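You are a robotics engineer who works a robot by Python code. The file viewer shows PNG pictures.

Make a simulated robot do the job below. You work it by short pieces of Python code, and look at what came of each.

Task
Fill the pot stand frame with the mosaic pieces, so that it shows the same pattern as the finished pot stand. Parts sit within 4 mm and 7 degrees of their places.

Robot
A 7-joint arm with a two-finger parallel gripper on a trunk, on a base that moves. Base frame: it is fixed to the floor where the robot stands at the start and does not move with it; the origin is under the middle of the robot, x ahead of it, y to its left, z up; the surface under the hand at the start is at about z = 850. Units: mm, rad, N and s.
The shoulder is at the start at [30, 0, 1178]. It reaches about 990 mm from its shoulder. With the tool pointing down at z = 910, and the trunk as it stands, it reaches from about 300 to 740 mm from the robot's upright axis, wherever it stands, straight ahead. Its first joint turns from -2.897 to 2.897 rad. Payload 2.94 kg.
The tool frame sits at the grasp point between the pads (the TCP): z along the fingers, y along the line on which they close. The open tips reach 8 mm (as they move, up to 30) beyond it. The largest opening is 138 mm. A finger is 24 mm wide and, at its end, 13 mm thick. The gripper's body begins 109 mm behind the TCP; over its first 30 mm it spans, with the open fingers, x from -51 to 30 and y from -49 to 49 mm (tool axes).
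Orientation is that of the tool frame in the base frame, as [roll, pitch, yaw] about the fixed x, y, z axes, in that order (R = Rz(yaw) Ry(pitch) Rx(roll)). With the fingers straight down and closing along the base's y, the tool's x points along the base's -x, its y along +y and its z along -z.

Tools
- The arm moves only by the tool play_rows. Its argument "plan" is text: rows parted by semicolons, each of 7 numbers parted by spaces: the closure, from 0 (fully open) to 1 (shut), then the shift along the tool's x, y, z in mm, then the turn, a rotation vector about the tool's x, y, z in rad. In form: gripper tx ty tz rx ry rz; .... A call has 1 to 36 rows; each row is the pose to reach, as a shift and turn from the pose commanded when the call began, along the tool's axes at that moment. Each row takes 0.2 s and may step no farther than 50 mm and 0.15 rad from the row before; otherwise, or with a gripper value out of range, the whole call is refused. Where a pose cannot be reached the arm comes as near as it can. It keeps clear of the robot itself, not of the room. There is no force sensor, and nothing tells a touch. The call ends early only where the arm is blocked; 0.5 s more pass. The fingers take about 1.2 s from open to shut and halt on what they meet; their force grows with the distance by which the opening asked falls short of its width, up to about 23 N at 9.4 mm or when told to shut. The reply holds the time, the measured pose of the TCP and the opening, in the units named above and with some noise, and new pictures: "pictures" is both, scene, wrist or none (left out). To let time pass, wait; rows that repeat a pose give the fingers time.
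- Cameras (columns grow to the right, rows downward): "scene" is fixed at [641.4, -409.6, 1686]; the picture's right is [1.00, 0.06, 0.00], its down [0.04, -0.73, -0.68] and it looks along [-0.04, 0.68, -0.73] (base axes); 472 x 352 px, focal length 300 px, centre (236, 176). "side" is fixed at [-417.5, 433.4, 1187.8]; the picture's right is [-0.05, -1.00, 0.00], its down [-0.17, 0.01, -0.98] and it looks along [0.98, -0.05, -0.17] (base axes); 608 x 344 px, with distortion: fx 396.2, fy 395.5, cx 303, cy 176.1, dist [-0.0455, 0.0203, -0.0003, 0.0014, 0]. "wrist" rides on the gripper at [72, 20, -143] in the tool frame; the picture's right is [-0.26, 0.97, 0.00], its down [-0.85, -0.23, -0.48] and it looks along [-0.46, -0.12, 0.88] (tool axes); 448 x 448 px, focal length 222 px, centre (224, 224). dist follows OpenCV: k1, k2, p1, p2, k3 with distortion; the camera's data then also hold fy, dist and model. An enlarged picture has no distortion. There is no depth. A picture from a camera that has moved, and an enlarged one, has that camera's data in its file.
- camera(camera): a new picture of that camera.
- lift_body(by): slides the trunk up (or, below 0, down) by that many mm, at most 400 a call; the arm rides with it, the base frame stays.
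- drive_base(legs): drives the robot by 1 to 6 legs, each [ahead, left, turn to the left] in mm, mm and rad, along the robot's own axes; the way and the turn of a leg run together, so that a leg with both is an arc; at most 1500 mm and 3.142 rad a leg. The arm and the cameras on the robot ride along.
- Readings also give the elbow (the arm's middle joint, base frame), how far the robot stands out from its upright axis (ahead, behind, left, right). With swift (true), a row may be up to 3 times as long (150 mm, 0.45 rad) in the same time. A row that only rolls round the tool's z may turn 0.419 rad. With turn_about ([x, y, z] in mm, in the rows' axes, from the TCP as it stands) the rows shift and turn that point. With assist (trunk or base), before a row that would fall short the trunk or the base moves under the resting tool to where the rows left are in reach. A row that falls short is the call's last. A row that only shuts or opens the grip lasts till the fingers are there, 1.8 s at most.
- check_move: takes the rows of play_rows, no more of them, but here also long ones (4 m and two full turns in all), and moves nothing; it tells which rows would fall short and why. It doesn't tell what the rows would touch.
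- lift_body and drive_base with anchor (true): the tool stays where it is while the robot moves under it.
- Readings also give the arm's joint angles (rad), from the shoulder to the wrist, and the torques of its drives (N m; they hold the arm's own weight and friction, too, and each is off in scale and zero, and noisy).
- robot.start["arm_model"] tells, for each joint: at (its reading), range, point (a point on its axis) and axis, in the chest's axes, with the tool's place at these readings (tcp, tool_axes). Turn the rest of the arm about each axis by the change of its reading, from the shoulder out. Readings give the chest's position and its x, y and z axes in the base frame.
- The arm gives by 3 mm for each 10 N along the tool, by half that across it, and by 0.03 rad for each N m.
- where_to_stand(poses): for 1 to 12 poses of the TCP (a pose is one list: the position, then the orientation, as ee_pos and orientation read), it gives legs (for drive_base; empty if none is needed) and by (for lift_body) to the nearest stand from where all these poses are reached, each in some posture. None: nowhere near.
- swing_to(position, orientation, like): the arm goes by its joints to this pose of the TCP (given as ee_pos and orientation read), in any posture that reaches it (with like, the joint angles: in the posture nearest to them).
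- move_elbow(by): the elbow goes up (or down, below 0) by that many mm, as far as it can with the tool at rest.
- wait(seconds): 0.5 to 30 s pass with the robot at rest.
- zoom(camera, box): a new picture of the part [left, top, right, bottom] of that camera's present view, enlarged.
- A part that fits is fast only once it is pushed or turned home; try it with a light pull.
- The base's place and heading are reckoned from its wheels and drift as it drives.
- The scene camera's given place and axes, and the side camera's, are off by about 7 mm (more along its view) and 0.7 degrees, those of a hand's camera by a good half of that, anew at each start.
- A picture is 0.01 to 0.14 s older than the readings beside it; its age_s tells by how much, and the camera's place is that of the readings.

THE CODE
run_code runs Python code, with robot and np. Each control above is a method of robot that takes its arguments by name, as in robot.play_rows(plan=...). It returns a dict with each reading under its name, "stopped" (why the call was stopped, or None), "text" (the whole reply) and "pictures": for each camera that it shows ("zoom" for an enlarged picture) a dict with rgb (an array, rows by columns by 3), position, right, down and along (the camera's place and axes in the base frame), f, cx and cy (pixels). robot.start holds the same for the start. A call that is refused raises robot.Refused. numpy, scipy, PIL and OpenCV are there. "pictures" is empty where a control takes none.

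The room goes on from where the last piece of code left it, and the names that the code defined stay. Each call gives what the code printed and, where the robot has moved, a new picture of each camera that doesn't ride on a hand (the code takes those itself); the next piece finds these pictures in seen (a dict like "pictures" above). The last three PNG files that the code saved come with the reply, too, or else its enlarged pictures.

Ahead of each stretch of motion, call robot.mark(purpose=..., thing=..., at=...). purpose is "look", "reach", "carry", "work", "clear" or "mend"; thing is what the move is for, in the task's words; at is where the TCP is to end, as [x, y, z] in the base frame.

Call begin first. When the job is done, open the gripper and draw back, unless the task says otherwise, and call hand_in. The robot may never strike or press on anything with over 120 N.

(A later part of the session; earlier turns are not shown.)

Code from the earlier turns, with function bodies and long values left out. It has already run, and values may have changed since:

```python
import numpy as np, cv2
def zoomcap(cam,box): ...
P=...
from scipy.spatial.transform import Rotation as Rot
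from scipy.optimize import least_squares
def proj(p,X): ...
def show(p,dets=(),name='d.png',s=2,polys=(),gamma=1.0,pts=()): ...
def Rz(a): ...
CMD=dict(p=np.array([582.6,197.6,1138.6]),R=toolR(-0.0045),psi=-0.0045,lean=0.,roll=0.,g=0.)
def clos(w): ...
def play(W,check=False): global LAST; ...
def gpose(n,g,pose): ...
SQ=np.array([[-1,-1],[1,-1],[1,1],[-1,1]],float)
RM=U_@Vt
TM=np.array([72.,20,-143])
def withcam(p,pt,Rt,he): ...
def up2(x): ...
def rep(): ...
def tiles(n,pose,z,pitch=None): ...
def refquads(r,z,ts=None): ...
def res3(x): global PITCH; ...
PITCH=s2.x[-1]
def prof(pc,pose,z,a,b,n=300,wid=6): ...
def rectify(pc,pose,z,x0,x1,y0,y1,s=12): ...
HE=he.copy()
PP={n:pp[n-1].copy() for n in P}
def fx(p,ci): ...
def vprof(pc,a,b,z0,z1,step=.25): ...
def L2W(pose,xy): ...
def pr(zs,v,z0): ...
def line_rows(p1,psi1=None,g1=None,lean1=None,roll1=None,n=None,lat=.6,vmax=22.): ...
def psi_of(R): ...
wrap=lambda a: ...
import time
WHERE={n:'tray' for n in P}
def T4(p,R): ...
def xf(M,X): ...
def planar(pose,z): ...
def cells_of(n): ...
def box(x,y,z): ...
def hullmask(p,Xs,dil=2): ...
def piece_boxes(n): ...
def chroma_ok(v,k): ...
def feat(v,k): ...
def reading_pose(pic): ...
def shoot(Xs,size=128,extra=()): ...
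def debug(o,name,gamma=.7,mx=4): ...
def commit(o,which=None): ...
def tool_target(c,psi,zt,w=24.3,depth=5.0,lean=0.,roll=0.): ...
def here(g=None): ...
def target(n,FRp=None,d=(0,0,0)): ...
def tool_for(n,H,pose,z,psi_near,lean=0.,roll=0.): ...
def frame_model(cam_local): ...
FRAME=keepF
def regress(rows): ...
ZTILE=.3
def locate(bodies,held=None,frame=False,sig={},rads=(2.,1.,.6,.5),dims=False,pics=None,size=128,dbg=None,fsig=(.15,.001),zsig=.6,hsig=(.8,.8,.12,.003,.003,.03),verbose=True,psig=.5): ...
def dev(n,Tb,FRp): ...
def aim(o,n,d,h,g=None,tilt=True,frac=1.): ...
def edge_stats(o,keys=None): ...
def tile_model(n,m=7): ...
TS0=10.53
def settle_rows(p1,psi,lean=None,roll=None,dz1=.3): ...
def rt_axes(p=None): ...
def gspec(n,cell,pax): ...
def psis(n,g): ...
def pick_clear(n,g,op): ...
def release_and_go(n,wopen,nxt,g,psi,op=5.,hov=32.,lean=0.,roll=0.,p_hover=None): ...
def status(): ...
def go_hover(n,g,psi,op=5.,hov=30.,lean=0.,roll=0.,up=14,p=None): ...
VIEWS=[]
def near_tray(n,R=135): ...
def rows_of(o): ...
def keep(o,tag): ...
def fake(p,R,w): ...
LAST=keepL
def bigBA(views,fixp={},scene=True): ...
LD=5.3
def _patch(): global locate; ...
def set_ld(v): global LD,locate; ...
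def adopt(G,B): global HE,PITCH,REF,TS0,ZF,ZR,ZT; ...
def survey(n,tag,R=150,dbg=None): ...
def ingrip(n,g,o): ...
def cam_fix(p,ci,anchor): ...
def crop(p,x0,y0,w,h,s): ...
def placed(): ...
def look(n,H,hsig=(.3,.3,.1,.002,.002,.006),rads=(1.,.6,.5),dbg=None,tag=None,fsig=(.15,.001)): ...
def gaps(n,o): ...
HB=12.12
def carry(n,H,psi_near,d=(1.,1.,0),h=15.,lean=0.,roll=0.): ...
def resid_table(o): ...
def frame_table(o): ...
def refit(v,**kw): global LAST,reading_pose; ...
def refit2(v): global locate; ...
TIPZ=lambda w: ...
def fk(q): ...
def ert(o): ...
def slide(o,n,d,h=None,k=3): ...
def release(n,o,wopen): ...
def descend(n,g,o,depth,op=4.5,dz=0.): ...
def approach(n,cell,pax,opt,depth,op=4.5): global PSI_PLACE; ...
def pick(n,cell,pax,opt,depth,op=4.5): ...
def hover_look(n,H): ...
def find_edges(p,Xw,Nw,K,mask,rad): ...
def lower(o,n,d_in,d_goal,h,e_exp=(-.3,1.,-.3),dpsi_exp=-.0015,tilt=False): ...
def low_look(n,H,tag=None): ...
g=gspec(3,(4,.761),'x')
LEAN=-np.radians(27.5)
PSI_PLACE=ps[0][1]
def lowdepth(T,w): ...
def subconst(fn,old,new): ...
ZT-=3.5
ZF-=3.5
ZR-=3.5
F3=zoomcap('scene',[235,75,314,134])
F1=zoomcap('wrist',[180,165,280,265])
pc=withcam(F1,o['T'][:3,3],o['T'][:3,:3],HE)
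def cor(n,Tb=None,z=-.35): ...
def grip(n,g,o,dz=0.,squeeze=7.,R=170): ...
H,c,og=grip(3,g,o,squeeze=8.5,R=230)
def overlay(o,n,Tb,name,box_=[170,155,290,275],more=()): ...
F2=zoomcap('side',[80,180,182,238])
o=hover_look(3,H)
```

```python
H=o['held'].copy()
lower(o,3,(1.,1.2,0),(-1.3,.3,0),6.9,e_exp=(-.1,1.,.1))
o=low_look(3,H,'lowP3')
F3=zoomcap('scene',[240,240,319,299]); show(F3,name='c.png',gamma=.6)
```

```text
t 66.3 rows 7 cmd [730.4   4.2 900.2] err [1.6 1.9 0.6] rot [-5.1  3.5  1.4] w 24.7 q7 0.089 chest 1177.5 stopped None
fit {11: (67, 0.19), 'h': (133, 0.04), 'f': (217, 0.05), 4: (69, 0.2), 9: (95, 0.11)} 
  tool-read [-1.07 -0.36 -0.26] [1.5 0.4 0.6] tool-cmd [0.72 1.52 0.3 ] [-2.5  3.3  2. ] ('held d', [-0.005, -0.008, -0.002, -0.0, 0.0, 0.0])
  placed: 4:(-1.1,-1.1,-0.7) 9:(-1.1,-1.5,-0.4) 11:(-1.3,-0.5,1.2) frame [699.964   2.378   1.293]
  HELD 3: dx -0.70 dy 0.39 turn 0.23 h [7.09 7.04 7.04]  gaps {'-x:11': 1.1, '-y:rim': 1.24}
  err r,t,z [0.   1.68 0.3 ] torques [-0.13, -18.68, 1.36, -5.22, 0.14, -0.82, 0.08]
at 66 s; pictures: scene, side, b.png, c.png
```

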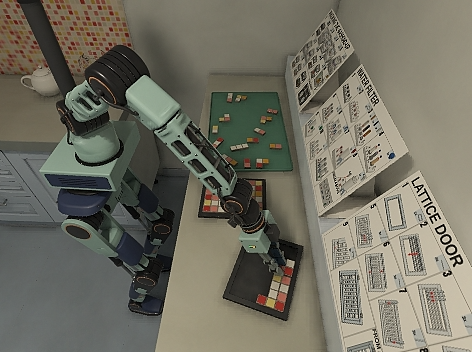

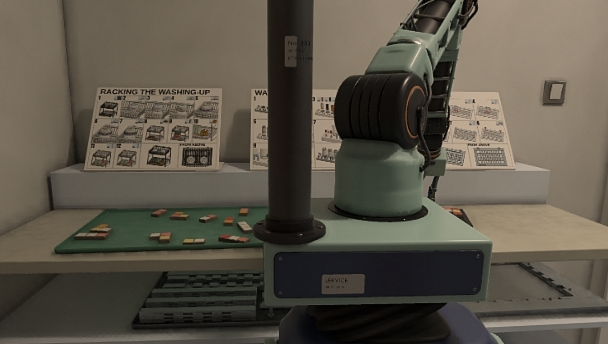

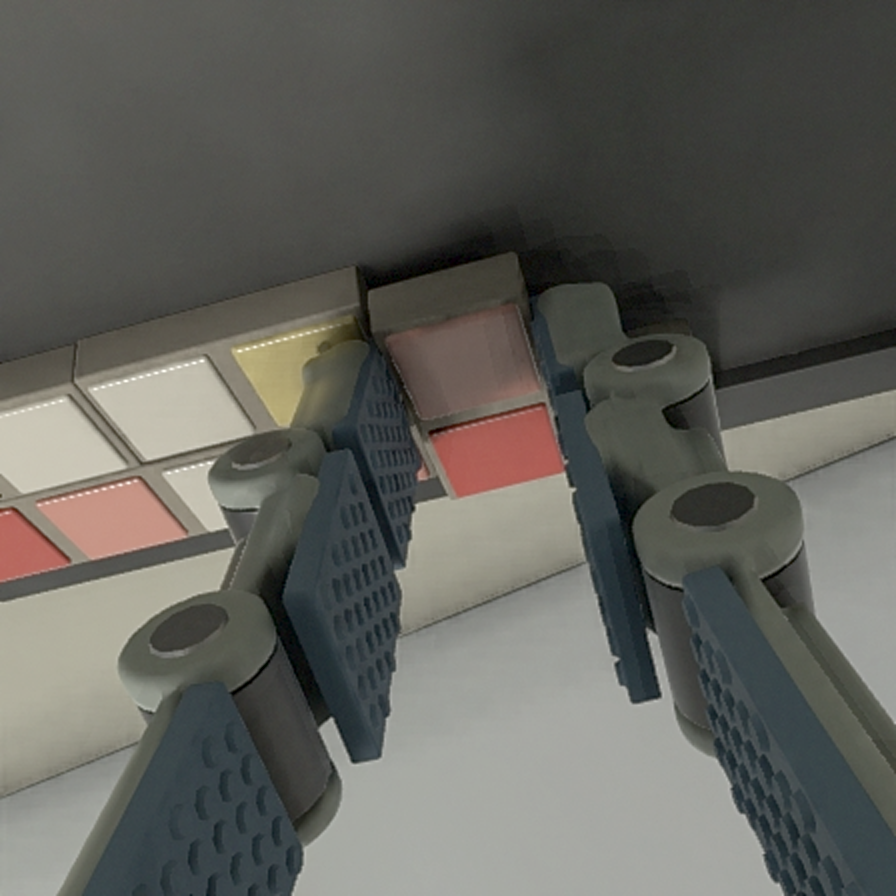

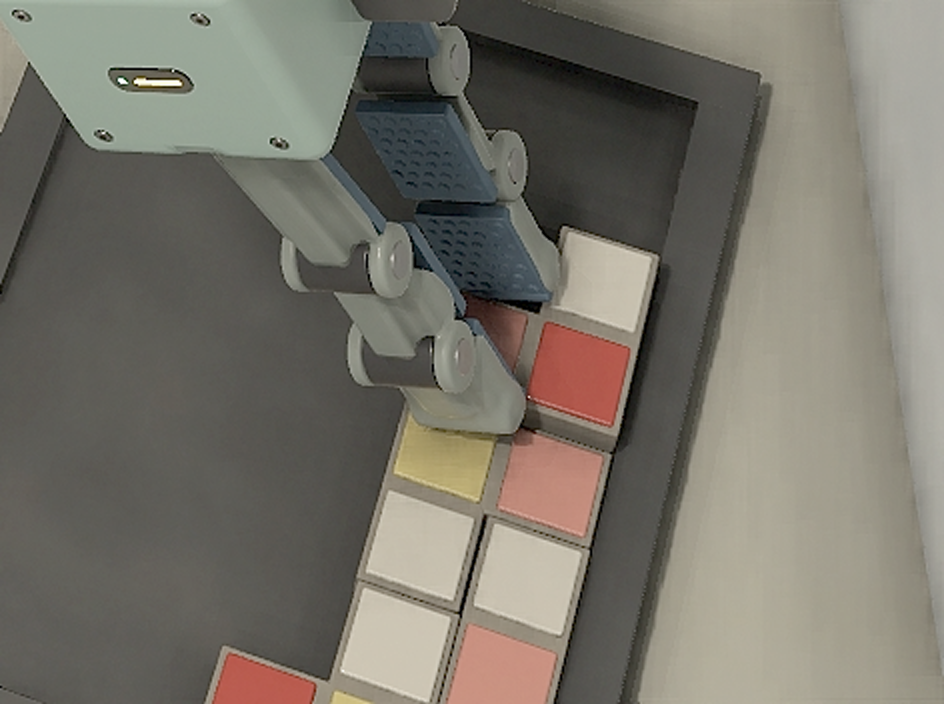

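```python
o2=release(3,o,30.5)
F3=zoomcap('scene',[240,240,319,299]); show(F3,name='c.png',gamma=.6)
for n,cell,pax in [(15,(6.5,0),'y'),(15,(6.6,0),'y'),(15,(6.5,0),'x')]:
    g=gspec(n,cell,pax); print(cell,pax,pick_clear(n,g,4)); psis(n,g)
```

```text
t 66.8 rows 1 cmd [730.4   4.2 900.2] err [1.6 1.7 0.9] rot [-5.1  3.5  1.4] w 30.6 q7 0.089 chest 1177.5 stopped None
fit {3: (81, 0.13), 4: (52, 0.08), 9: (93, 0.1), 11: (35, 0.26), 'f': (282, 0.05)} 
  tool-read [-1.01 -0.42 -0.22] [ 1.7 -0.   0.6] tool-cmd [0.81 1.3  0.59] [-2.5  2.6  2. ] 
  placed: 3:(-0.1,0.2,-2.1) 4:(-1.0,-1.2,-0.4) 9:(-1.1,-1.5,-0.4) 11:(-1.5,-0.6,1.2) frame [700.042   2.406   1.293]
(6.5, 0) y ((np.float64(53.0), 18), np.float64(38.0))
  15 pick psi -1 q7 0.58 r 674 camx 671 | place psi -106 q7 1.61 r 702 camx 820
  15 pick psi 179 q7 -2.56 r 674 camx 814 | place psi 74 q7 -1.53 r 702 camx 743
(6.6, 0) y ((np.float64(53.0), 18), np.float64(40.5))
  15 pick psi -1 q7 0.58 r 672 camx 668 | place psi -106 q7 1.61 r 702 camx 821
  15 pick psi 179 q7 -2.56 r 672 camx 812 | place psi 74 q7 -1.53 r 702 camx 743
(6.5, 0) x ((np.float64(29.4), 13), np.float64(9.9))
  15 pick psi -91 q7 2.15 r 674 camx 764 | place psi 164 q7 -3.11 r 702 camx 845
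  15 pick psi 89 q7 -0.99 r 674 camx 722 | place psi -16 q7 0.04 r 702 camx 718
at 67 s; pictures: scene, side, rel.png, c.png
```

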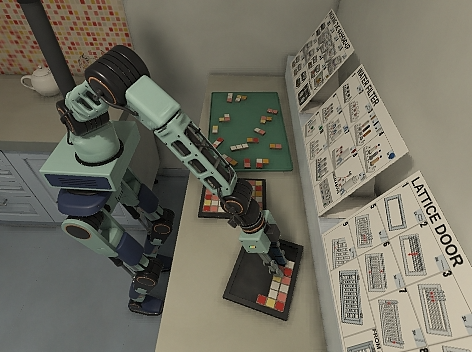

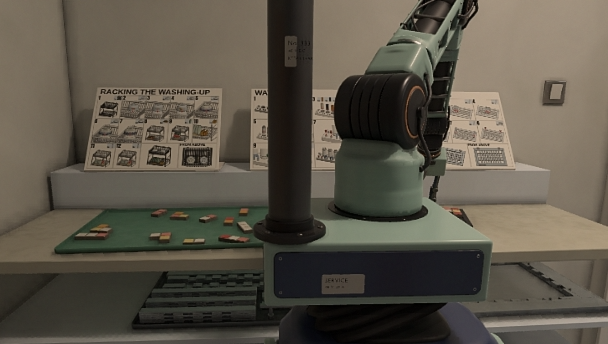

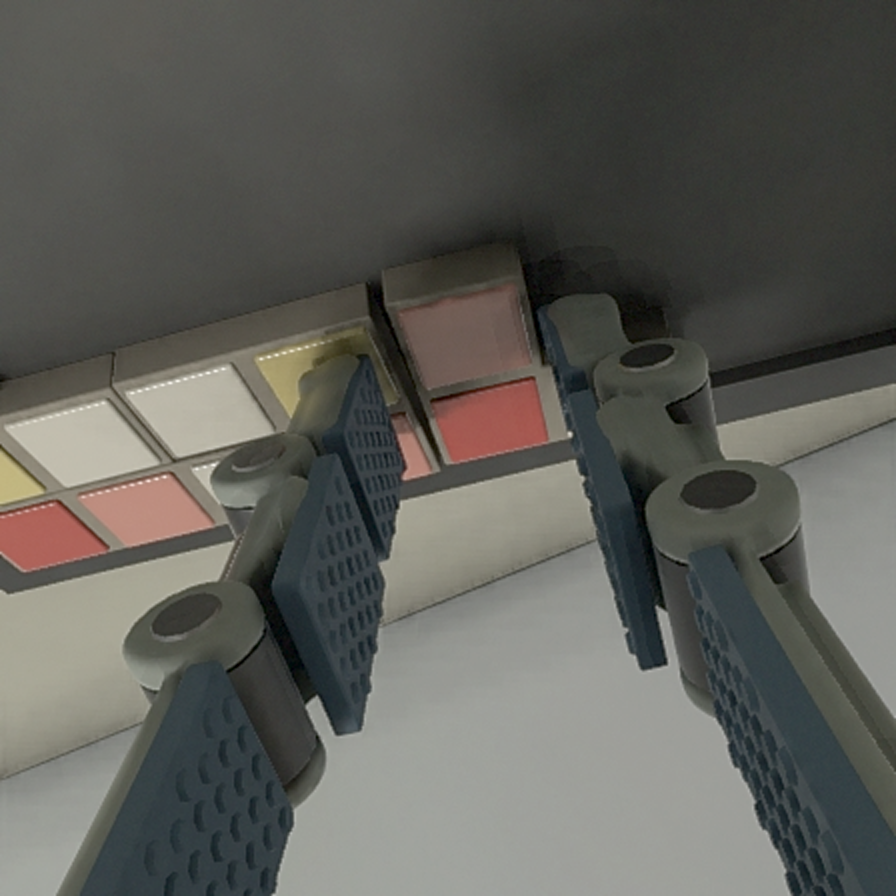

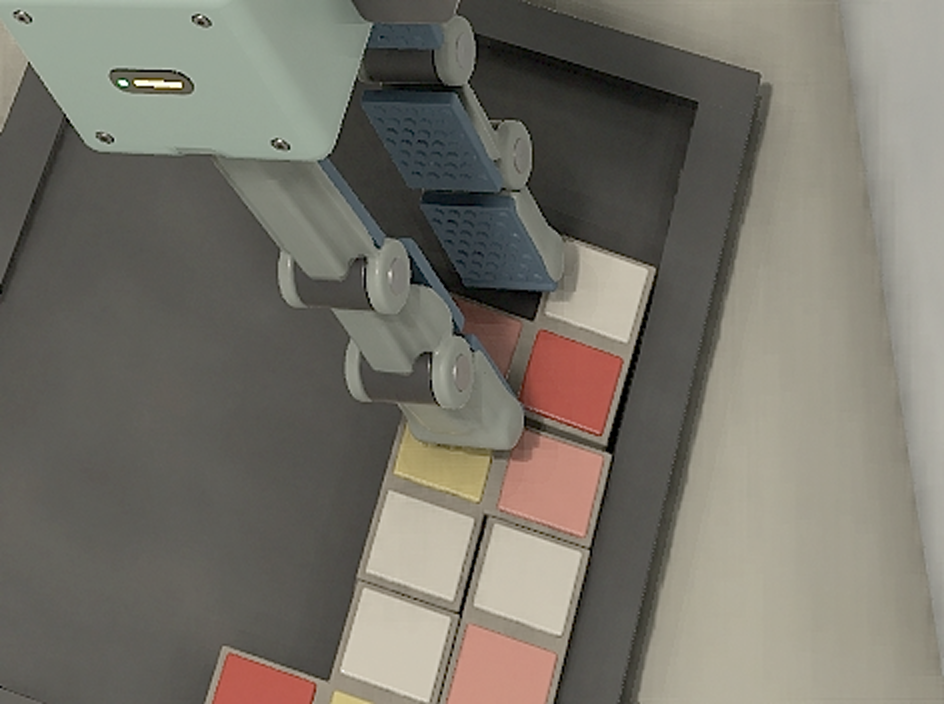

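```python
PP[4]=target(4,None,np.array([-.4,-.4,-.003])); PP[9]=target(9,None,np.array([-.4,-.9,0])); PP[11]=target(11,None,np.array([-.7,0,.005]))
def survey(n,tag,R=150,dbg=None):
    o=keep(locate(near_tray(n,R),dbg=dbg,sig={**{m:(.6,.01) for m in P},n:(1.,.02)}),tag)
    assert o['st'].get(n,(0,9))[0]>30 and o['st'][n][1]<.25, 'piece not found where expected'
    commit(o); return o
def descend(n,g,o,depth,op=4.5,dz=0.):
    c,psi=gpose(n,g,PP[n]); psi=CMD['psi']+wrap(2*(psi-CMD['psi']))/2
    err=(o['T'][:3,3]-CMD['p'])*[.4,.4,.5]+[0,0,.3]
    des=tool_target(c,psi,ZT,g['w'],depth,CMD['lean'],CMD['roll'])
    return play(line_rows(des-err+[0,0,dz],psi,clos(g['w']+2*op),n=4))
def pick(n,cell,pax,opt,depth,op=4.5,tol=(.6,.8)):
    g,o=approach(n,cell,pax,opt,depth,op); H=np.linalg.inv(o['T'])@o['B'][n]; c=xf(H,np.r_[g['c'],0][None])[0]; d=TIPZ(g['w'])-c[2]
    assert abs(c[1])<op-1 and abs(c[0])<3,'not centred'
    dz=(d-depth)*.8 if (d<depth-tol[0] or d>depth+tol[1]) else 0.
    H,c,og=grip(n,g,o,dz); return g,H,TIPZ(g['w'])-c[2]
g,H,depth=pick(15,(6.56,0),'y',0,4.7)
```

```text
15 pick psi -1 q7 0.58 r 673 camx 669 | place psi -106 q7 1.61 r 702 camx 821
  15 pick psi 179 q7 -2.56 r 673 camx 813 | place psi 74 q7 -1.53 r 702 camx 743
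  finger room ((np.float64(52.5), 18), np.float64(39.4))
t 70.8 rows 18 cmd [741.1 553.2 917.4] err [2.1 1.4 1.5] rot [-0.6 -2.  -0.6] w 32.8 q7 0.607 chest 1177.9 stopped None
fit {17: (16, 0.02), 18: (164, 0.09), 13: (71, 0.06), 14: (57, 0.05), 10: (71, 0.08), 15: (65, 0.07)} 
  tool-read [-0.04 -0.11 -0.4 ] [-1.3  0.6  0.3] tool-cmd [1.02 0.96 0.76] [-3.  -0.6  0.3] 
t 72.0 rows 4 cmd [740.8 553.2 889. ] err [0.6 1.8 0.4] rot [-0.6 -2.   1.1] w 32.8 q7 0.611 chest 1177.9 stopped None
fit {17: (16, 0.01), 18: (76, 0.03), 10: (61, 0.09), 15: (64, 0.11), 13: (58, 0.04), 14: (31, 0.02)} 
  tool-read [-0.21 -0.66 -0.73] [-1.   0.3  0.8] tool-cmd [-0.17  0.99 -0.8 ] [-1.6 -1.   2.4] 
  grip point in tool [-0.59 -0.37 24.91] depth 6.18 skew -0.1
  grip point in tool [-0.59 -0.37 24.91] depth 6.18 skew -0.1
t 73.1 rows 2 cmd [740.8 553.2 890.2] err [-0.1 -0.2  0.1] rot [-0.6 -2.   1.1] w 25.0 q7 0.609 chest 1177.9 stopped None
fit {17: (20, 0.02), 18: (75, 0.03), 10: (61, 0.08), 15: (34, 0.1), 13: (58, 0.05), 14: (30, 0.03)} 
  tool-read [-0.17 -0.07 -0.2 ] [-1.3  1.  -0.1] tool-cmd [-0.04 -0.15 -0.82] [-1.6 -0.7  2.4] 
  grip point in tool [-0.54  0.01 26.07] depth 5.02 skew 0.3
at 73 s; pictures: scene, side, grip.png
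```

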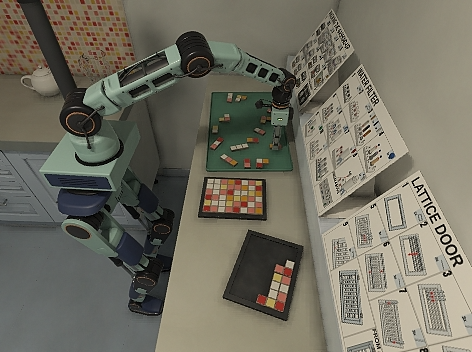

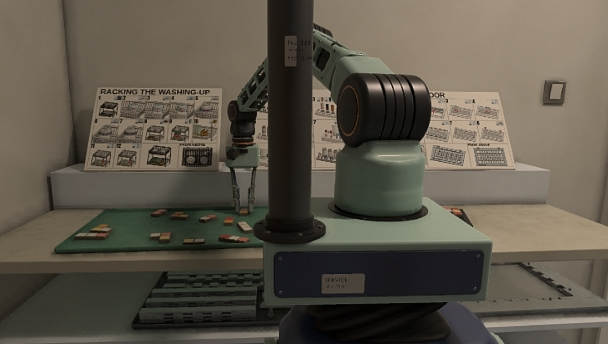

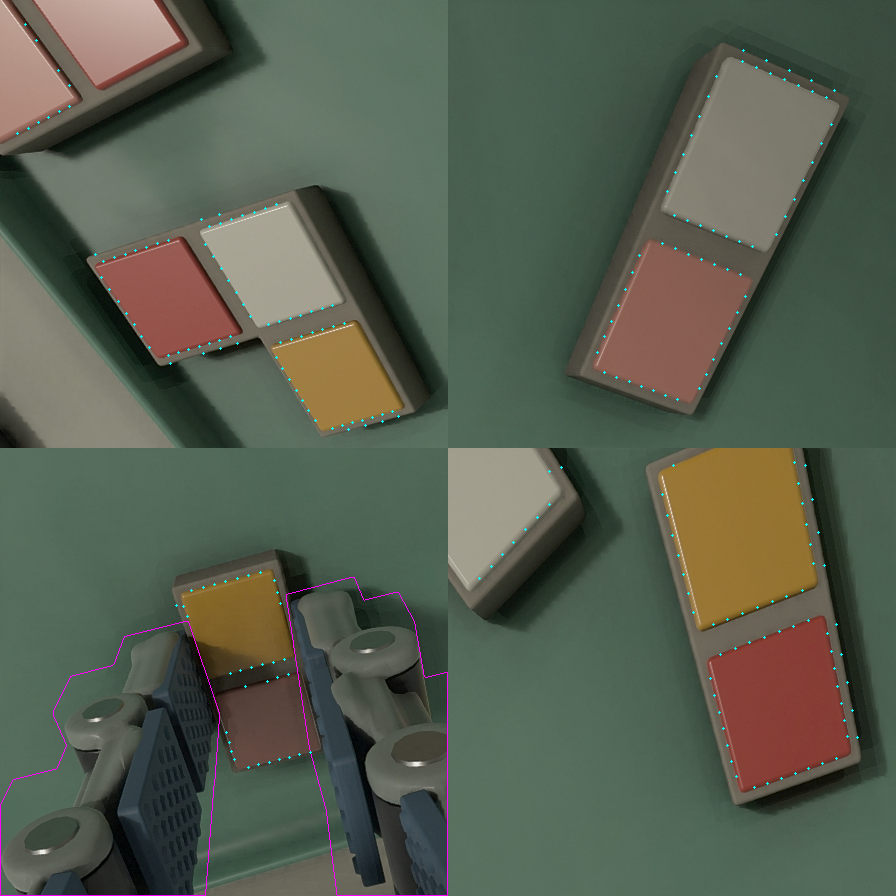

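```python
carry(15,H,PSI_PLACE,d=(1.2,1.8,0),h=14)
o=hover_look(15,H)
F2=zoomcap('scene',[215,130,372,280]); show(F2,name='b.png',gamma=.8)
```

```text
t 77.3 rows 19 cmd [780.7  61.6 907.4] err [ 0.6 -0.5 -2. ] rot [-0.8  0.7  0.2] w 25.0 q7 1.484 chest 1178.1 stopped None
fit {3: (76, 0.03), 'h': (76, 0.06), 'f': (236, 0.03), 4: (61, 0.07), 11: (104, 0.06)} 
  tool-read [-0.31  0.3   0.82] [ 0.1 -0.1 -0.1] tool-cmd [ 0.43  0.39 -1.04] [-0.4 -0.1  0.2] ('held d', [0.026, 0.056, 0.073, 0.0, -0.004, -0.003])
  placed: 3:(-0.5,0.8,-1.9) 4:(-1.2,-0.5,-0.1) 9:(-0.7,-0.8,0.0) 11:(-1.7,-0.3,0.1) frame [700.237   2.715   1.293]
  HELD 15: dx 1.31 dy 1.57 turn -0.13 h [13.04 13.12]  gaps {'+x:rim': -0.39, '-y:rim': 2.46, '-x:3': 2.74}
  err r,t,z [ 0.28  0.51 -1.04]
at 77 s; pictures: scene, side, a.png, b.png
```

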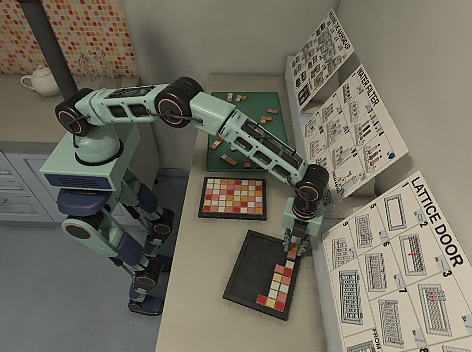

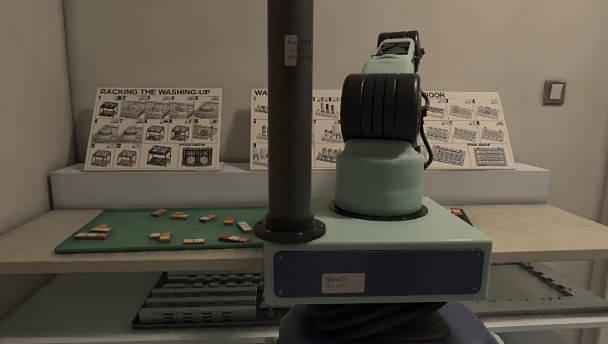

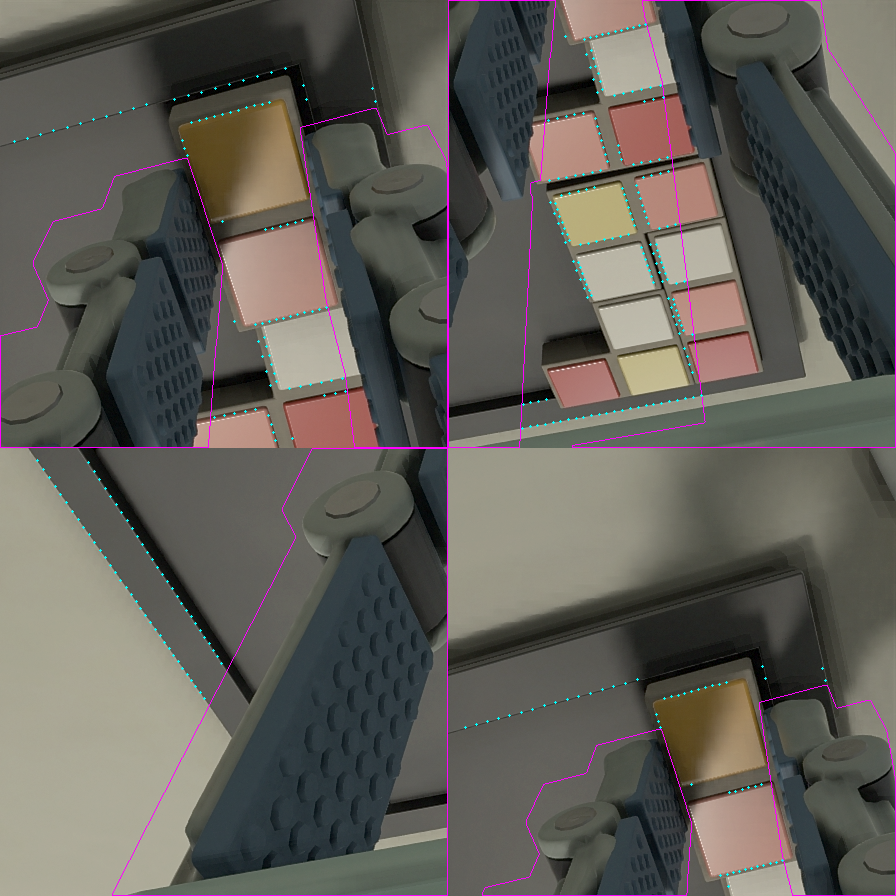

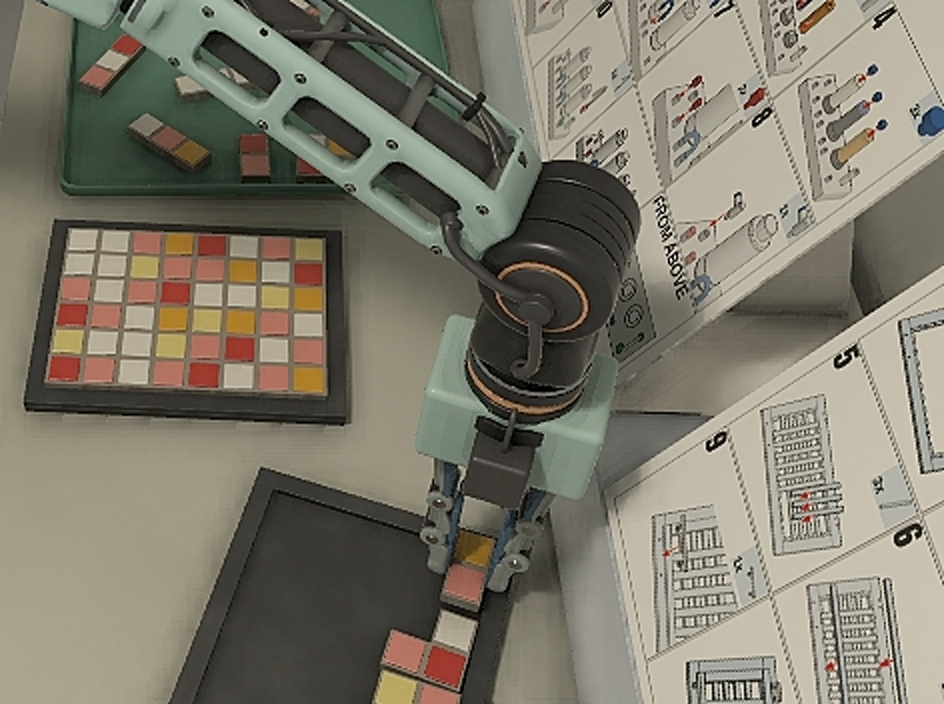

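```python
def bigBA(views,fixp={},epoch={}):
    names=['he%d'%i for i in range(6)]+['pitch','ts','hb','zt','zf','zr','ld','a','b','lip','zn']
    g0=np.r_[HE,PITCH,TS0,12.02,ZT,ZF,ZR,LD,FRAME['a'],FRAME['b'],FRAME['lip'],ZTILE]
    gp=np.r_[np.zeros(6),25.1,10.5,12.02,ZT,ZF,ZR,5.4,101,76,13.5,.3]; gs=np.r_[2.5,2.5,5,[.004]*3,1,.5,.5,5,5,5,.6,2,2,1,.2]
    for k,v in fixp.items(): gs[names.index(k)]=v
    keys={}; init=[]
    def key(vi,k):
        o=views[vi]
        kk=k if k in('ref','f') else (k,'tray',k==4 and o['tag']=='V2') if o['where'][k]=='tray' else (k,'frame',epoch.get(o['tag'],o['tag']))
        if kk not in keys: keys[kk]=len(keys); Tb=o['B'][k]; init.append(np.r_[Tb[:2,3],np.arctan2(Tb[1,0],Tb[0,0])])
        return keys[kk]
    items=[(vi,k,key(vi,k),d) for vi,o in enumerate(views) for k,d in o['rows'].items() if len(d)>=20]
    nv=len(views); ng=len(g0); x0=np.r_[g0,np.zeros(6*nv),np.ravel(init)]
    def res(x,parts=False):
        G=dict(zip(names,x[:ng])); he=x[:6]; vd=x[ng:ng+6*nv].reshape(nv,6); bp=x[ng+6*nv:].reshape(-1,3); r=[]; Rm=RM@Rot.from_rotvec(he[3:]).as_matrix().T; cams=[]
        for o,d in zip(views,vd):
            Rt=Rot.from_rotvec(d[3:]).as_matrix()@o['read'][1]; cams.append((o['read'][0]+d[:3]+Rt@(TM+he[:3]),Rm@Rt.T))
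        for vi,k,bi,d in items:
            C,Rc=cams[vi]; z=G['zr'] if k=='ref' else G['zf']-G['ld'] if k=='f' else G['zt'] if views[vi]['where'][k]=='tray' else G['zf']
            cs,sn=np.cos(bp[bi,2]),np.sin(bp[bi,2]); Rb=np.array([[cs,-sn,0],[sn,cs,0],[0,0,1]]); c=(C-np.r_[bp[bi,:2],z])@Rb; dr=d[:,:3]@(Rc@Rb); N=d[:,5:7]; kind=d[:,7]
            sl=(dr[:,:2]*N).sum(1)/dr[:,2]; ze=0 if k=='f' else np.where(sl>0,-G['zn'],.07)
            X=c[:2]+dr[:,:2]*((ze-c[2])/dr[:,2])[:,None]
            if k=='f': e=(X*N).sum(1)-np.abs(N)@[G['a'],G['b']]-(kind==3)*G['lip']
            else: e=((X-d[:,3:5]*G['pitch'])*N).sum(1)-np.where(kind==1,G['hb'],G['ts'])
            r.append(e/np.sqrt(1+sl**2))
        if parts: return [(views[vi]['tag'],k,len(e),float(round(1.48*np.median(np.abs(e)),2))) for (vi,k,_,_),e in zip(items,r)]
        e=np.concatenate(r); e=np.sign(e)*np.sqrt(np.log1p((e/.12)**2))*.12/.2
        return np.r_[e,(x[:ng]-gp)/gs,(vd/[.45,.45,.45,.0015,.0015,.0015]).ravel(),(bp-init).ravel()/np.tile([5,5,.1],len(init)),(G['zf']-G['zr'])/.7]
    s=least_squares(res,x0,method='lm',x_scale='jac',ftol=1e-5); x=s.x; sd=np.sqrt(np.diag(np.linalg.inv(s.jac.T@s.jac)))
    print(' '.join(f"{n}={v:.4f}±{e:.3f}" for n,v,e in zip(names,x,sd)),'cost',round(s.cost,1))
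    print(' | '.join(f"{o['tag']} {d[:3].round(1)}" for o,d in zip(views,x[ng:ng+6*nv].reshape(nv,6))))
    return dict(zip(names,x[:ng])),{k:x[ng+6*nv+3*i:ng+6*nv+3*i+3] for k,i in keys.items()},res(x,True)
sel=[v for v in VIEWS if v['tag'] in ('V1','V2','hov9','hov11','hov15','low15','hov3','rel9','hovP11','rel11','hovP3','rel3','hovP15')]
EP=dict(rel9='a',hovP11='a',rel11='b',hovP3='b',rel3='b',hovP15='b')
t0=time.time(); G_,B_,pr_=bigBA(sel,epoch=EP); print([p for p in pr_ if p[0] in EP],time.time()-t0)
```

```text
he0=-2.9820±0.214 he1=-2.6860±0.210 he2=3.7528±0.734 he3=-0.0027±0.000 he4=-0.0001±0.000 he5=0.0008±0.001 pitch=25.2408±0.021 ts=10.5065±0.010 hb=11.9631±0.015 zt=863.5585±0.745 zf=867.1991±0.738 zr=866.8755±0.779 ld=5.8938±0.037 a=101.8312±0.097 b=76.4334±0.071 lip=13.4778±0.020 zn=0.3417±0.032 cost 491.2
V1 [0.1 0.3 0.5] | V2 [-0.4  0.2  0.2] | hov9 [ 0.3  0.6 -0.3] | rel9 [ 0.5 -0.8 -0.2] | hov11 [ 0.1 -0.1  0.4] | hovP11 [-0.   0.6  0. ] | rel11 [-0.2  0.4 -0.8] | hov3 [ 0.2 -0.7  0.2] | hovP3 [ 0.7 -0.   0.3] | rel3 [-0.9 -0.2 -0.3] | hov15 [ 0.   0.1 -0.4] | low15 [-0.2 -0.5 -0.5] | hovP15 [0.  0.1 0.8]
[('rel9', 4, 58, 0.07), ('rel9', 9, 192, 0.11), ('rel9', 'f', 295, 0.03), ('hovP11', 4, 98, 0.07), ('hovP11', 9, 257, 0.08), ('hovP11', 'f', 303, 0.04), ('rel11', 4, 131, 0.02), ('rel11', 9, 195, 0.05), ('rel11', 11, 60, 0.15), ('rel11', 'f', 324, 0.02), ('hovP3', 11, 88, 0.23), ('hovP3', 'f', 236, 0.03), ('hovP3', 4, 89, 0.17), ('hovP3', 9, 100, 0.06), ('rel3', 3, 81, 0.12), ('rel3', 4, 52, 0.1), ('rel3', 9, 93, 0.06), ('rel3', 11, 35, 0.23), ('rel3', 'f', 282, 0.04), ('hovP15', 3, 76, 0.03), ('hovP15', 'f', 236, 0.02), ('hovP15', 4, 61, 0.05), ('hovP15', 11, 104, 0.09)] 25.560575485229492
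at 77 s; pictures: none, as the robot has not moved
```

```python
d_he=np.array([G_['he%d'%i] for i in range(3)])-HE[:3]; adopt(G_,B_); ZTILE=G_['zn']; H[:3,3]+=d_he
o=hover_look(15,H); VIEWS.pop(); H=o['held'].copy()
lower(o,15,(1.,1.2,0),(-1.2,.4,0),6.,e_exp=(-.3,1.,-.5))
o=low_look(15,H,'lowP15')
```

```text
fit {3: (125, 0.03), 'h': (105, 0.08), 'f': (223, 0.02), 4: (34, 0.07), 11: (107, 0.14)} 
  tool-read [0.28 0.04 1.03] [0.6 0.1 0.1] tool-cmd [ 1.01  0.13 -0.84] [0.1 0.1 0.4] ('held d', [0.058, 0.176, 0.102, 0.0, -0.005, -0.003])
  placed: 3:(0.0,0.4,-1.9) 4:(-0.8,-0.8,-0.1) 9:(-0.8,-1.2,-0.1) 11:(-1.4,-0.7,0.0) frame [700.144   2.18    1.293]
  HELD 15: dx 1.93 dy 1.20 turn -0.15 h [13.17 13.28]  gaps {'+x:rim': -0.59, '-y:rim': 2.34, '-x:3': 2.85}
  err r,t,z [ 0.92  0.45 -0.84]
t 78.9 rows 7 cmd [781.5  57.4 899.8] err [ 0.7  0.5 -0.1] rot [-1.4 -1.3 -3.2] w 25.0 q7 1.478 chest 1178.1 stopped None
fit {3: (124, 0.05), 'h': (111, 0.1), 'f': (225, 0.03), 4: (35, 0.07), 11: (108, 0.16)} 
  tool-read [ 0.56 -0.41 -0.38] [-0.3 -0.   1.1] tool-cmd [ 1.03  0.21 -0.59] [-1.9 -0.9 -1.4] ('held d', [-0.039, -0.026, 0.036, 0.0, -0.001, 0.0])
  placed: 3:(-1.7,0.5,-0.6) 4:(-0.8,-0.8,-0.0) 9:(-1.0,-1.2,-0.1) 11:(-1.4,-0.6,-0.1) frame [700.129   2.311   1.293]
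  HELD 15: dx -1.86 dy -0.84 turn 0.03 h [5.93 6.1 ]  gaps {'+x:rim': 3.22, '-y:rim': 0.36, '-x:3': 0.78}
  err r,t,z [ 0.9   0.54 -0.59] torques [-0.73, -23.5, -1.36, -5.95, 0.07, 0.03, 0.15]
at 79 s; pictures: scene, side, a.png, b.png
```

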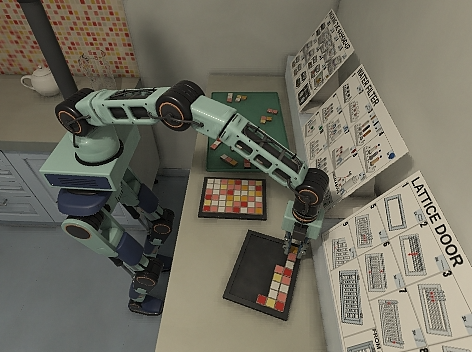

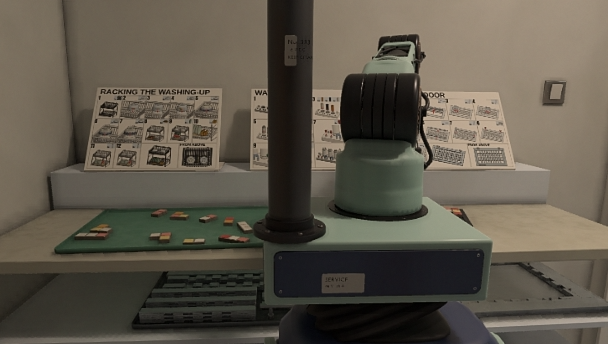

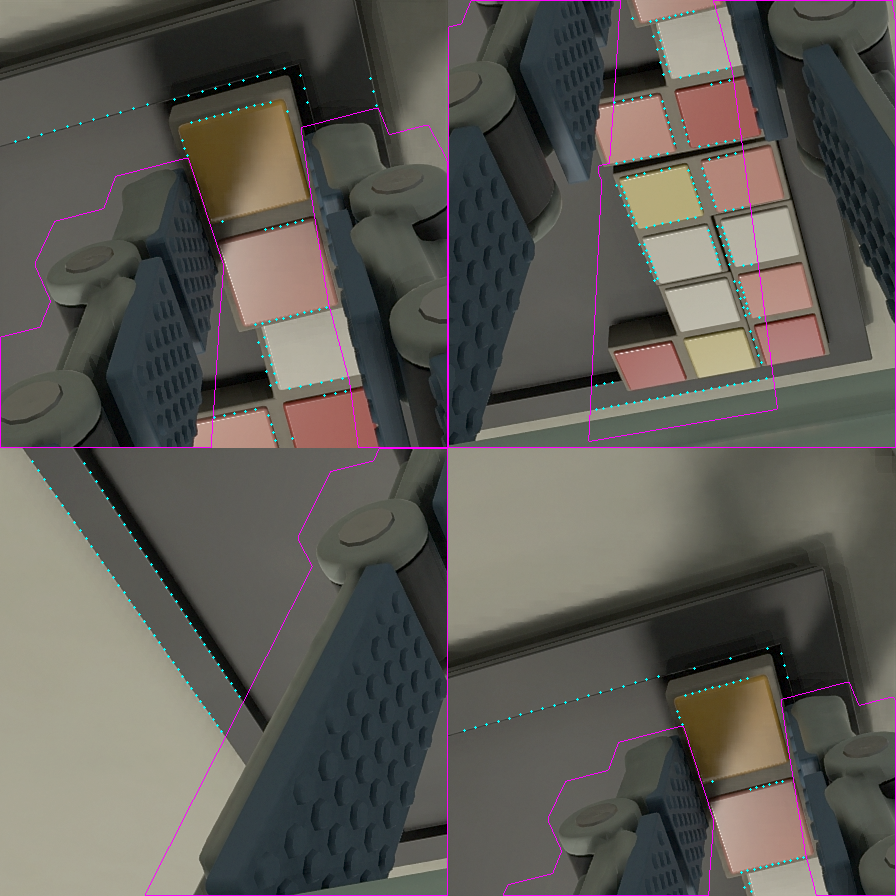

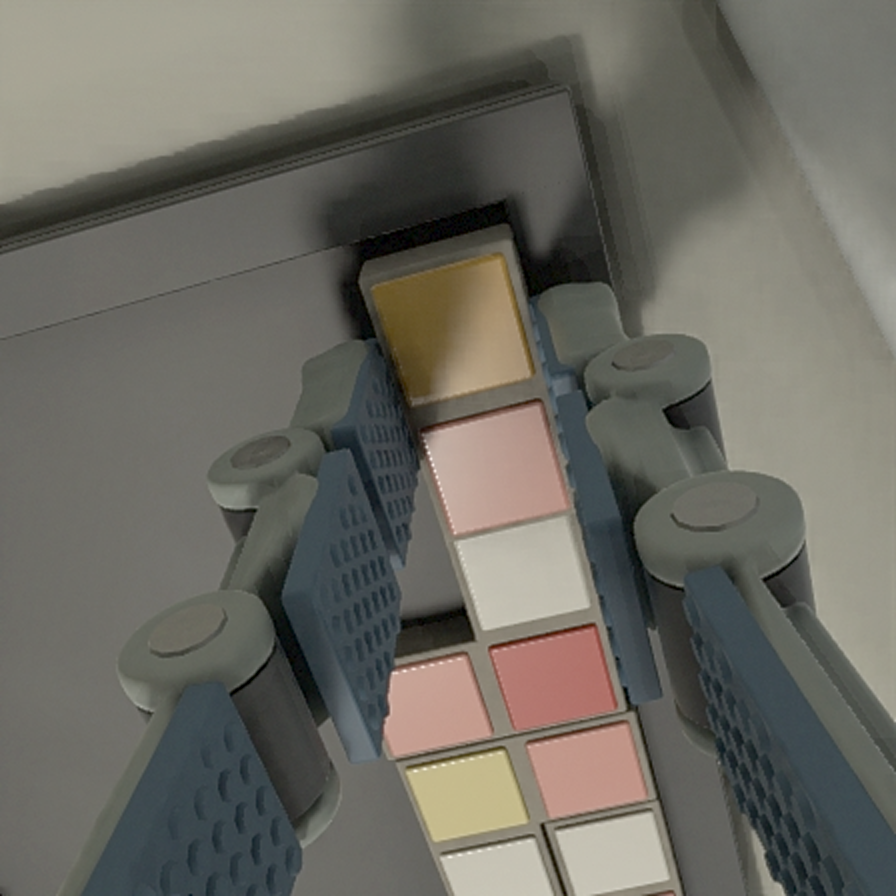

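```python
p1,psi,lean,roll=aim(o,15,np.array([-1.4,-.2,0]),.5,tilt=False)
play(settle_rows(p1,psi))
o=low_look(15,H,'lowP15b')
```

```text
t 80.2 rows 4 cmd [781.1  58.  894.4] err [ 0.   1.5 -0.5] rot [-1.4 -1.3 -2.7] w 25.0 q7 1.478 chest 1178.1 stopped None
fit {3: (124, 0.03), 'h': (85, 0.09), 'f': (174, 0.04), 4: (68, 0.07), 11: (126, 0.09)} 
  tool-read [ 1.24 -0.65 -0.02] [-0.6 -0.8  0.6] tool-cmd [0.65 1.15 0.23] [-2.1 -2.2 -1.1] ('held d', [-0.023, -0.016, 0.022, 0.0, -0.001, 0.0])
  placed: 3:(-1.9,0.6,-0.4) 4:(-0.9,-0.7,-0.0) 9:(-1.0,-1.3,-0.1) 11:(-1.4,-0.5,-0.2) frame [700.059   2.369   1.294]
  HELD 15: dx -0.67 dy 0.28 turn -0.00 h [1.3  1.46]  gaps {'+x:rim': 2.04, '-y:rim': 1.49, '-x:3': 2.19}
  err r,t,z [0.22 1.3  0.23] torques [-1.13, -23.58, -1.0, -6.44, 0.2, 0.08, 0.16]
at 80 s; pictures: scene, side, b.png
```

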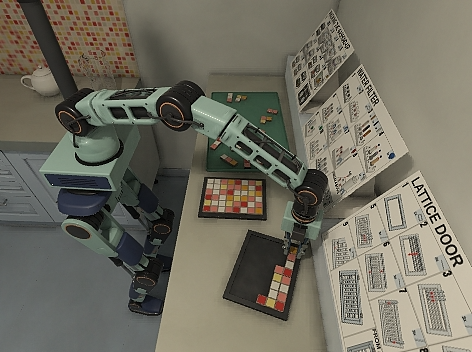

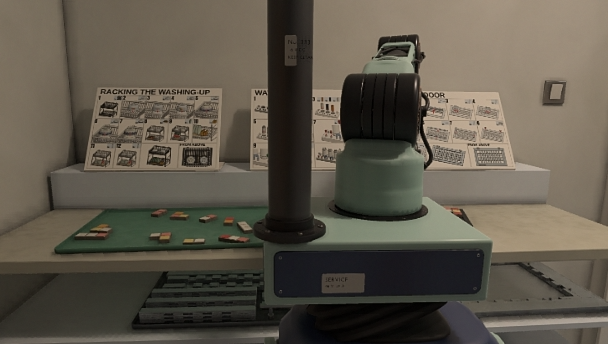

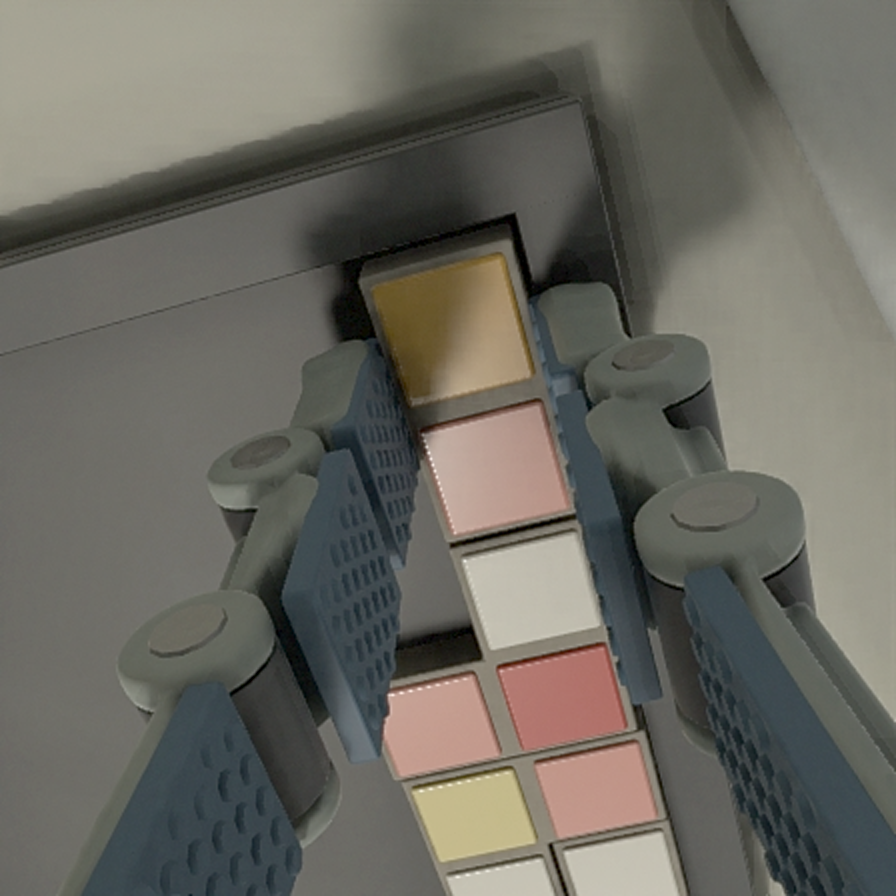

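```python
o2=release(15,o,30)
for n,cell,pax in [(12,(6,1),'y'),(12,(5.7,1),'y'),(10,(1.5,2),'y'),(10,(1.5,2),'x'),(1,(0,3.5),'x'),(1,(0,3.),'x'),(14,(1,4),'x'),(2,(4,3.14),'x'),(2,(4,2.5),'y'),(17,(2.5,3),'y'),(16,(6,2),'y'),(8,(5.5,3),'x'),(8,(5.5,3),'y'),(7,(2,4.5),'y'),(7,(2,3.86),'x'),(5,(3.5,4),'x'),(5,(3.5,4),'y'),(18,(5,4.5),'y'),(18,(5,3.86),'x'),(6,(6.5,5),'x'),(6,(6,4.5),'y'),(13,(7,3.5),'x'),(13,(7,3.5),'y')]:
    g=gspec(n,cell,pax); print(n,cell,pax,pick_clear(n,g,4)); psis(n,g)
```

```text
t 80.7 rows 1 cmd [781.1  58.  894.4] err [ 0.   1.4 -0.4] rot [-1.4 -1.3 -2.7] w 30.1 q7 1.478 chest 1178.1 stopped None
fit {3: (90, 0.02), 4: (36, 0.07), 11: (63, 0.05), 'f': (179, 0.04), 15: (34, 0.08)} 
  tool-read [ 1.17 -0.57  0.02] [-0.6 -0.5  0.8] tool-cmd [0.57 1.14 0.37] [-2.  -1.8 -0.9] 
  placed: 3:(-1.8,0.6,-0.3) 4:(-0.9,-0.7,-0.1) 9:(-1.0,-1.4,-0.1) 11:(-1.3,-0.5,-0.2) 15:(-1.2,0.3,-0.2) frame [699.978   2.409   1.294]
12 (6, 1) y ((np.float64(29.3), 14), np.float64(4.7))
  12 pick psi -116 q7 2.81 r 459 camx 547 | place psi 74 q7 -1.56 r 677 camx 715
  12 pick psi 64 q7 -0.33 r 459 camx 447 | place psi -106 q7 1.59 r 677 camx 793
12 (5.7, 1) y ((np.float64(29.3), 14), np.float64(8.6))
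  12 pick psi -116 q7 2.82 r 466 camx 551 | place psi 74 q7 -1.57 r 678 camx 713
  12 pick psi 64 q7 -0.32 r 466 camx 451 | place psi -106 q7 1.57 r 678 camx 791
10 (1.5, 2) y ((np.float64(19.6), 13), np.float64(85.0))
  10 pick psi -33 q7 1.31 r 660 camx 626 | place psi -106 q7 1.41 r 672 camx 737
  10 pick psi 147 q7 -1.83 r 660 camx 725 | place psi 74 q7 -1.73 r 672 camx 659
10 (1.5, 2) x ((np.float64(32.7), 13), np.float64(71.6))
  10 pick psi -123 q7 2.88 r 660 camx 731 | place psi -196 q7 2.98 r 672 camx 762
  10 pick psi 57 q7 -0.26 r 660 camx 620 | place psi -16 q7 -0.16 r 672 camx 635
1 (0, 3.5) x ((np.float64(-1.3), 2), np.float64(40.3))
  1 pick psi -91 q7 2.74 r 726 camx 545 | place psi -16 q7 -0.23 r 647 camx 588
  1 pick psi 89 q7 -0.40 r 726 camx 503 | place psi -196 q7 2.91 r 647 camx 715
1 (0, 3.0) x ((np.float64(-1.3), 2), np.float64(52.8))
  1 pick psi -91 q7 2.73 r 715 camx 545 | place psi -16 q7 -0.22 r 659 camx 600
  1 pick psi 89 q7 -0.41 r 715 camx 502 | place psi -196 q7 2.92 r 659 camx 727
14 (1, 4) x ((np.float64(29.1), 13), np.float64(99.7))
  14 pick psi 21 q7 0.29 r 531 camx 518 | place psi -196 q7 2.94 r 627 camx 710
  14 pick psi 201 q7 -2.85 r 531 camx 667 | place psi -16 q7 -0.20 r 627 camx 583
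2 (4, 3.14) x ((np.float64(-1.7), 1), np.float64(45.5))
  2 pick psi -101 q7 2.86 r 744 camx 597 | place psi -196 q7 3.07 r 630 camx 752
  2 pick psi 79 q7 -0.29 r 744 camx 532 | place psi -16 q7 -0.07 r 630 camx 624
2 (4, 2.5) y ((np.float64(13.5), 1), np.float64(5.6))
  2 pick psi -11 q7 1.29 r 758 camx 500 | place psi -106 q7 1.50 r 646 camx 742
  2 pick psi 169 q7 -1.85 r 758 camx 635 | place psi 74 q7 -1.64 r 646 camx 665
17 (2.5, 3) y ((np.float64(5.6), 18), np.float64(22.6))
  17 pick psi -85 q7 1.94 r 530 camx 642 | place psi -106 q7 1.44 r 641 camx 720
  17 pick psi 95 q7 -1.21 r 530 camx 615 | place psi 74 q7 -1.70 r 641 camx 642
16 (6, 2) y ((np.float64(24.3), 14), np.float64(24.3))
  16 pick psi -37 q7 1.18 r 465 camx 510 | place psi -106 q7 1.58 r 652 camx 768
  16 pick psi 143 q7 -1.96 r 465 camx 600 | place psi 74 q7 -1.56 r 652 camx 690
8 (5.5, 3) x ((np.float64(14.5), 12), np.float64(12.1))
  8 pick psi 184 q7 -2.25 r 504 camx 552 | place psi -196 q7 3.13 r 628 camx 765
  8 pick psi 4 q7 0.89 r 504 camx 406 | place psi -16 q7 -0.01 r 628 camx 638
8 (5.5, 3) y ((np.float64(43.2), 12), np.float64(-4.6))
  8 pick psi -86 q7 2.46 r 504 camx 494 | place psi -106 q7 1.56 r 628 camx 741
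  8 pick psi 94 q7 -0.68 r 504 camx 463 | place psi 74 q7 -1.58 r 628 camx 663
7 (2, 4.5) y ((np.float64(25.4), 5), np.float64(69.3))
  7 pick psi -7 q7 0.96 r 722 camx 622 | place psi 74 q7 -1.74 r 608 camx 602
  7 pick psi 173 q7 -2.18 r 722 camx 760 | place psi -106 q7 1.41 r 608 camx 680
7 (2, 3.86) x ((np.float64(37.3), 10), np.float64(61.9))
  7 pick psi -97 q7 2.51 r 711 camx 718 | place psi -16 q7 -0.16 r 623 camx 593
  7 pick psi 83 q7 -0.63 r 711 camx 660 | place psi -196 q7 2.98 r 623 camx 720
5 (3.5, 4) x ((np.float64(38.2), 7), np.float64(-2.0))
  5 pick psi 73 q7 -0.41 r 800 camx 694 | place psi -16 q7 -0.10 r 611 camx 600
  5 pick psi -107 q7 2.73 r 800 camx 774 | place psi -196 q7 3.04 r 611 camx 727
5 (3.5, 4) y ((np.float64(21.0), 7), np.float64(19.5))
  5 pick psi 163 q7 -1.98 r 800 camx 797 | place psi 74 q7 -1.67 r 611 camx 625
  5 pick psi -17 q7 1.16 r 800 camx 671 | place psi -106 q7 1.47 r 611 camx 702
18 (5, 4.5) y ((np.float64(7.0), 17), np.float64(31.0))
  18 pick psi -90 q7 2.03 r 593 camx 709 | place psi -106 q7 1.53 r 592 camx 701
  18 pick psi 90 q7 -1.11 r 593 camx 669 | place psi 74 q7 -1.61 r 592 camx 623
18 (5, 3.86) x ((np.float64(51.0), 17), np.float64(15.0))
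  18 pick psi -0 q7 0.45 r 608 camx 633 | place psi -16 q7 -0.04 r 608 camx 614
  18 pick psi 180 q7 -2.69 r 608 camx 777 | place psi -196 q7 3.10 r 608 camx 741
6 (6.5, 5) x ((np.float64(34.4), 8), np.float64(23.0))
  6 pick psi -80 q7 2.40 r 584 camx 521 | place psi 164 q7 -3.12 r 576 camx 724
  6 pick psi 100 q7 -0.74 r 584 camx 506 | place psi -16 q7 0.02 r 576 camx 596
6 (6, 4.5) y ((np.float64(33.7), 8), np.float64(61.2))
  6 pick psi 10 q7 0.83 r 602 camx 450 | place psi -106 q7 1.57 r 589 camx 708
  6 pick psi 190 q7 -2.31 r 602 camx 598 | place psi 74 q7 -1.57 r 589 camx 630
13 (7, 3.5) x ((np.float64(10.1), 14), np.float64(131.8))
  13 pick psi 1 q7 0.66 r 603 camx 575 | place psi 164 q7 -3.09 r 613 camx 764
  13 pick psi 181 q7 -2.49 r 603 camx 719 | place psi -16 q7 0.05 r 613 camx 636
13 (7, 3.5) y ((np.float64(11.9), 14), np.float64(103.0))
  13 pick psi -89 q7 2.23 r 603 camx 665 | place psi 74 q7 -1.52 r 613 camx 661
  13 pick psi 91 q7 -0.91 r 603 camx 628 | place psi -106 q7 1.62 r 613 camx 739
at 81 s; pictures: scene, side, rel.png
```

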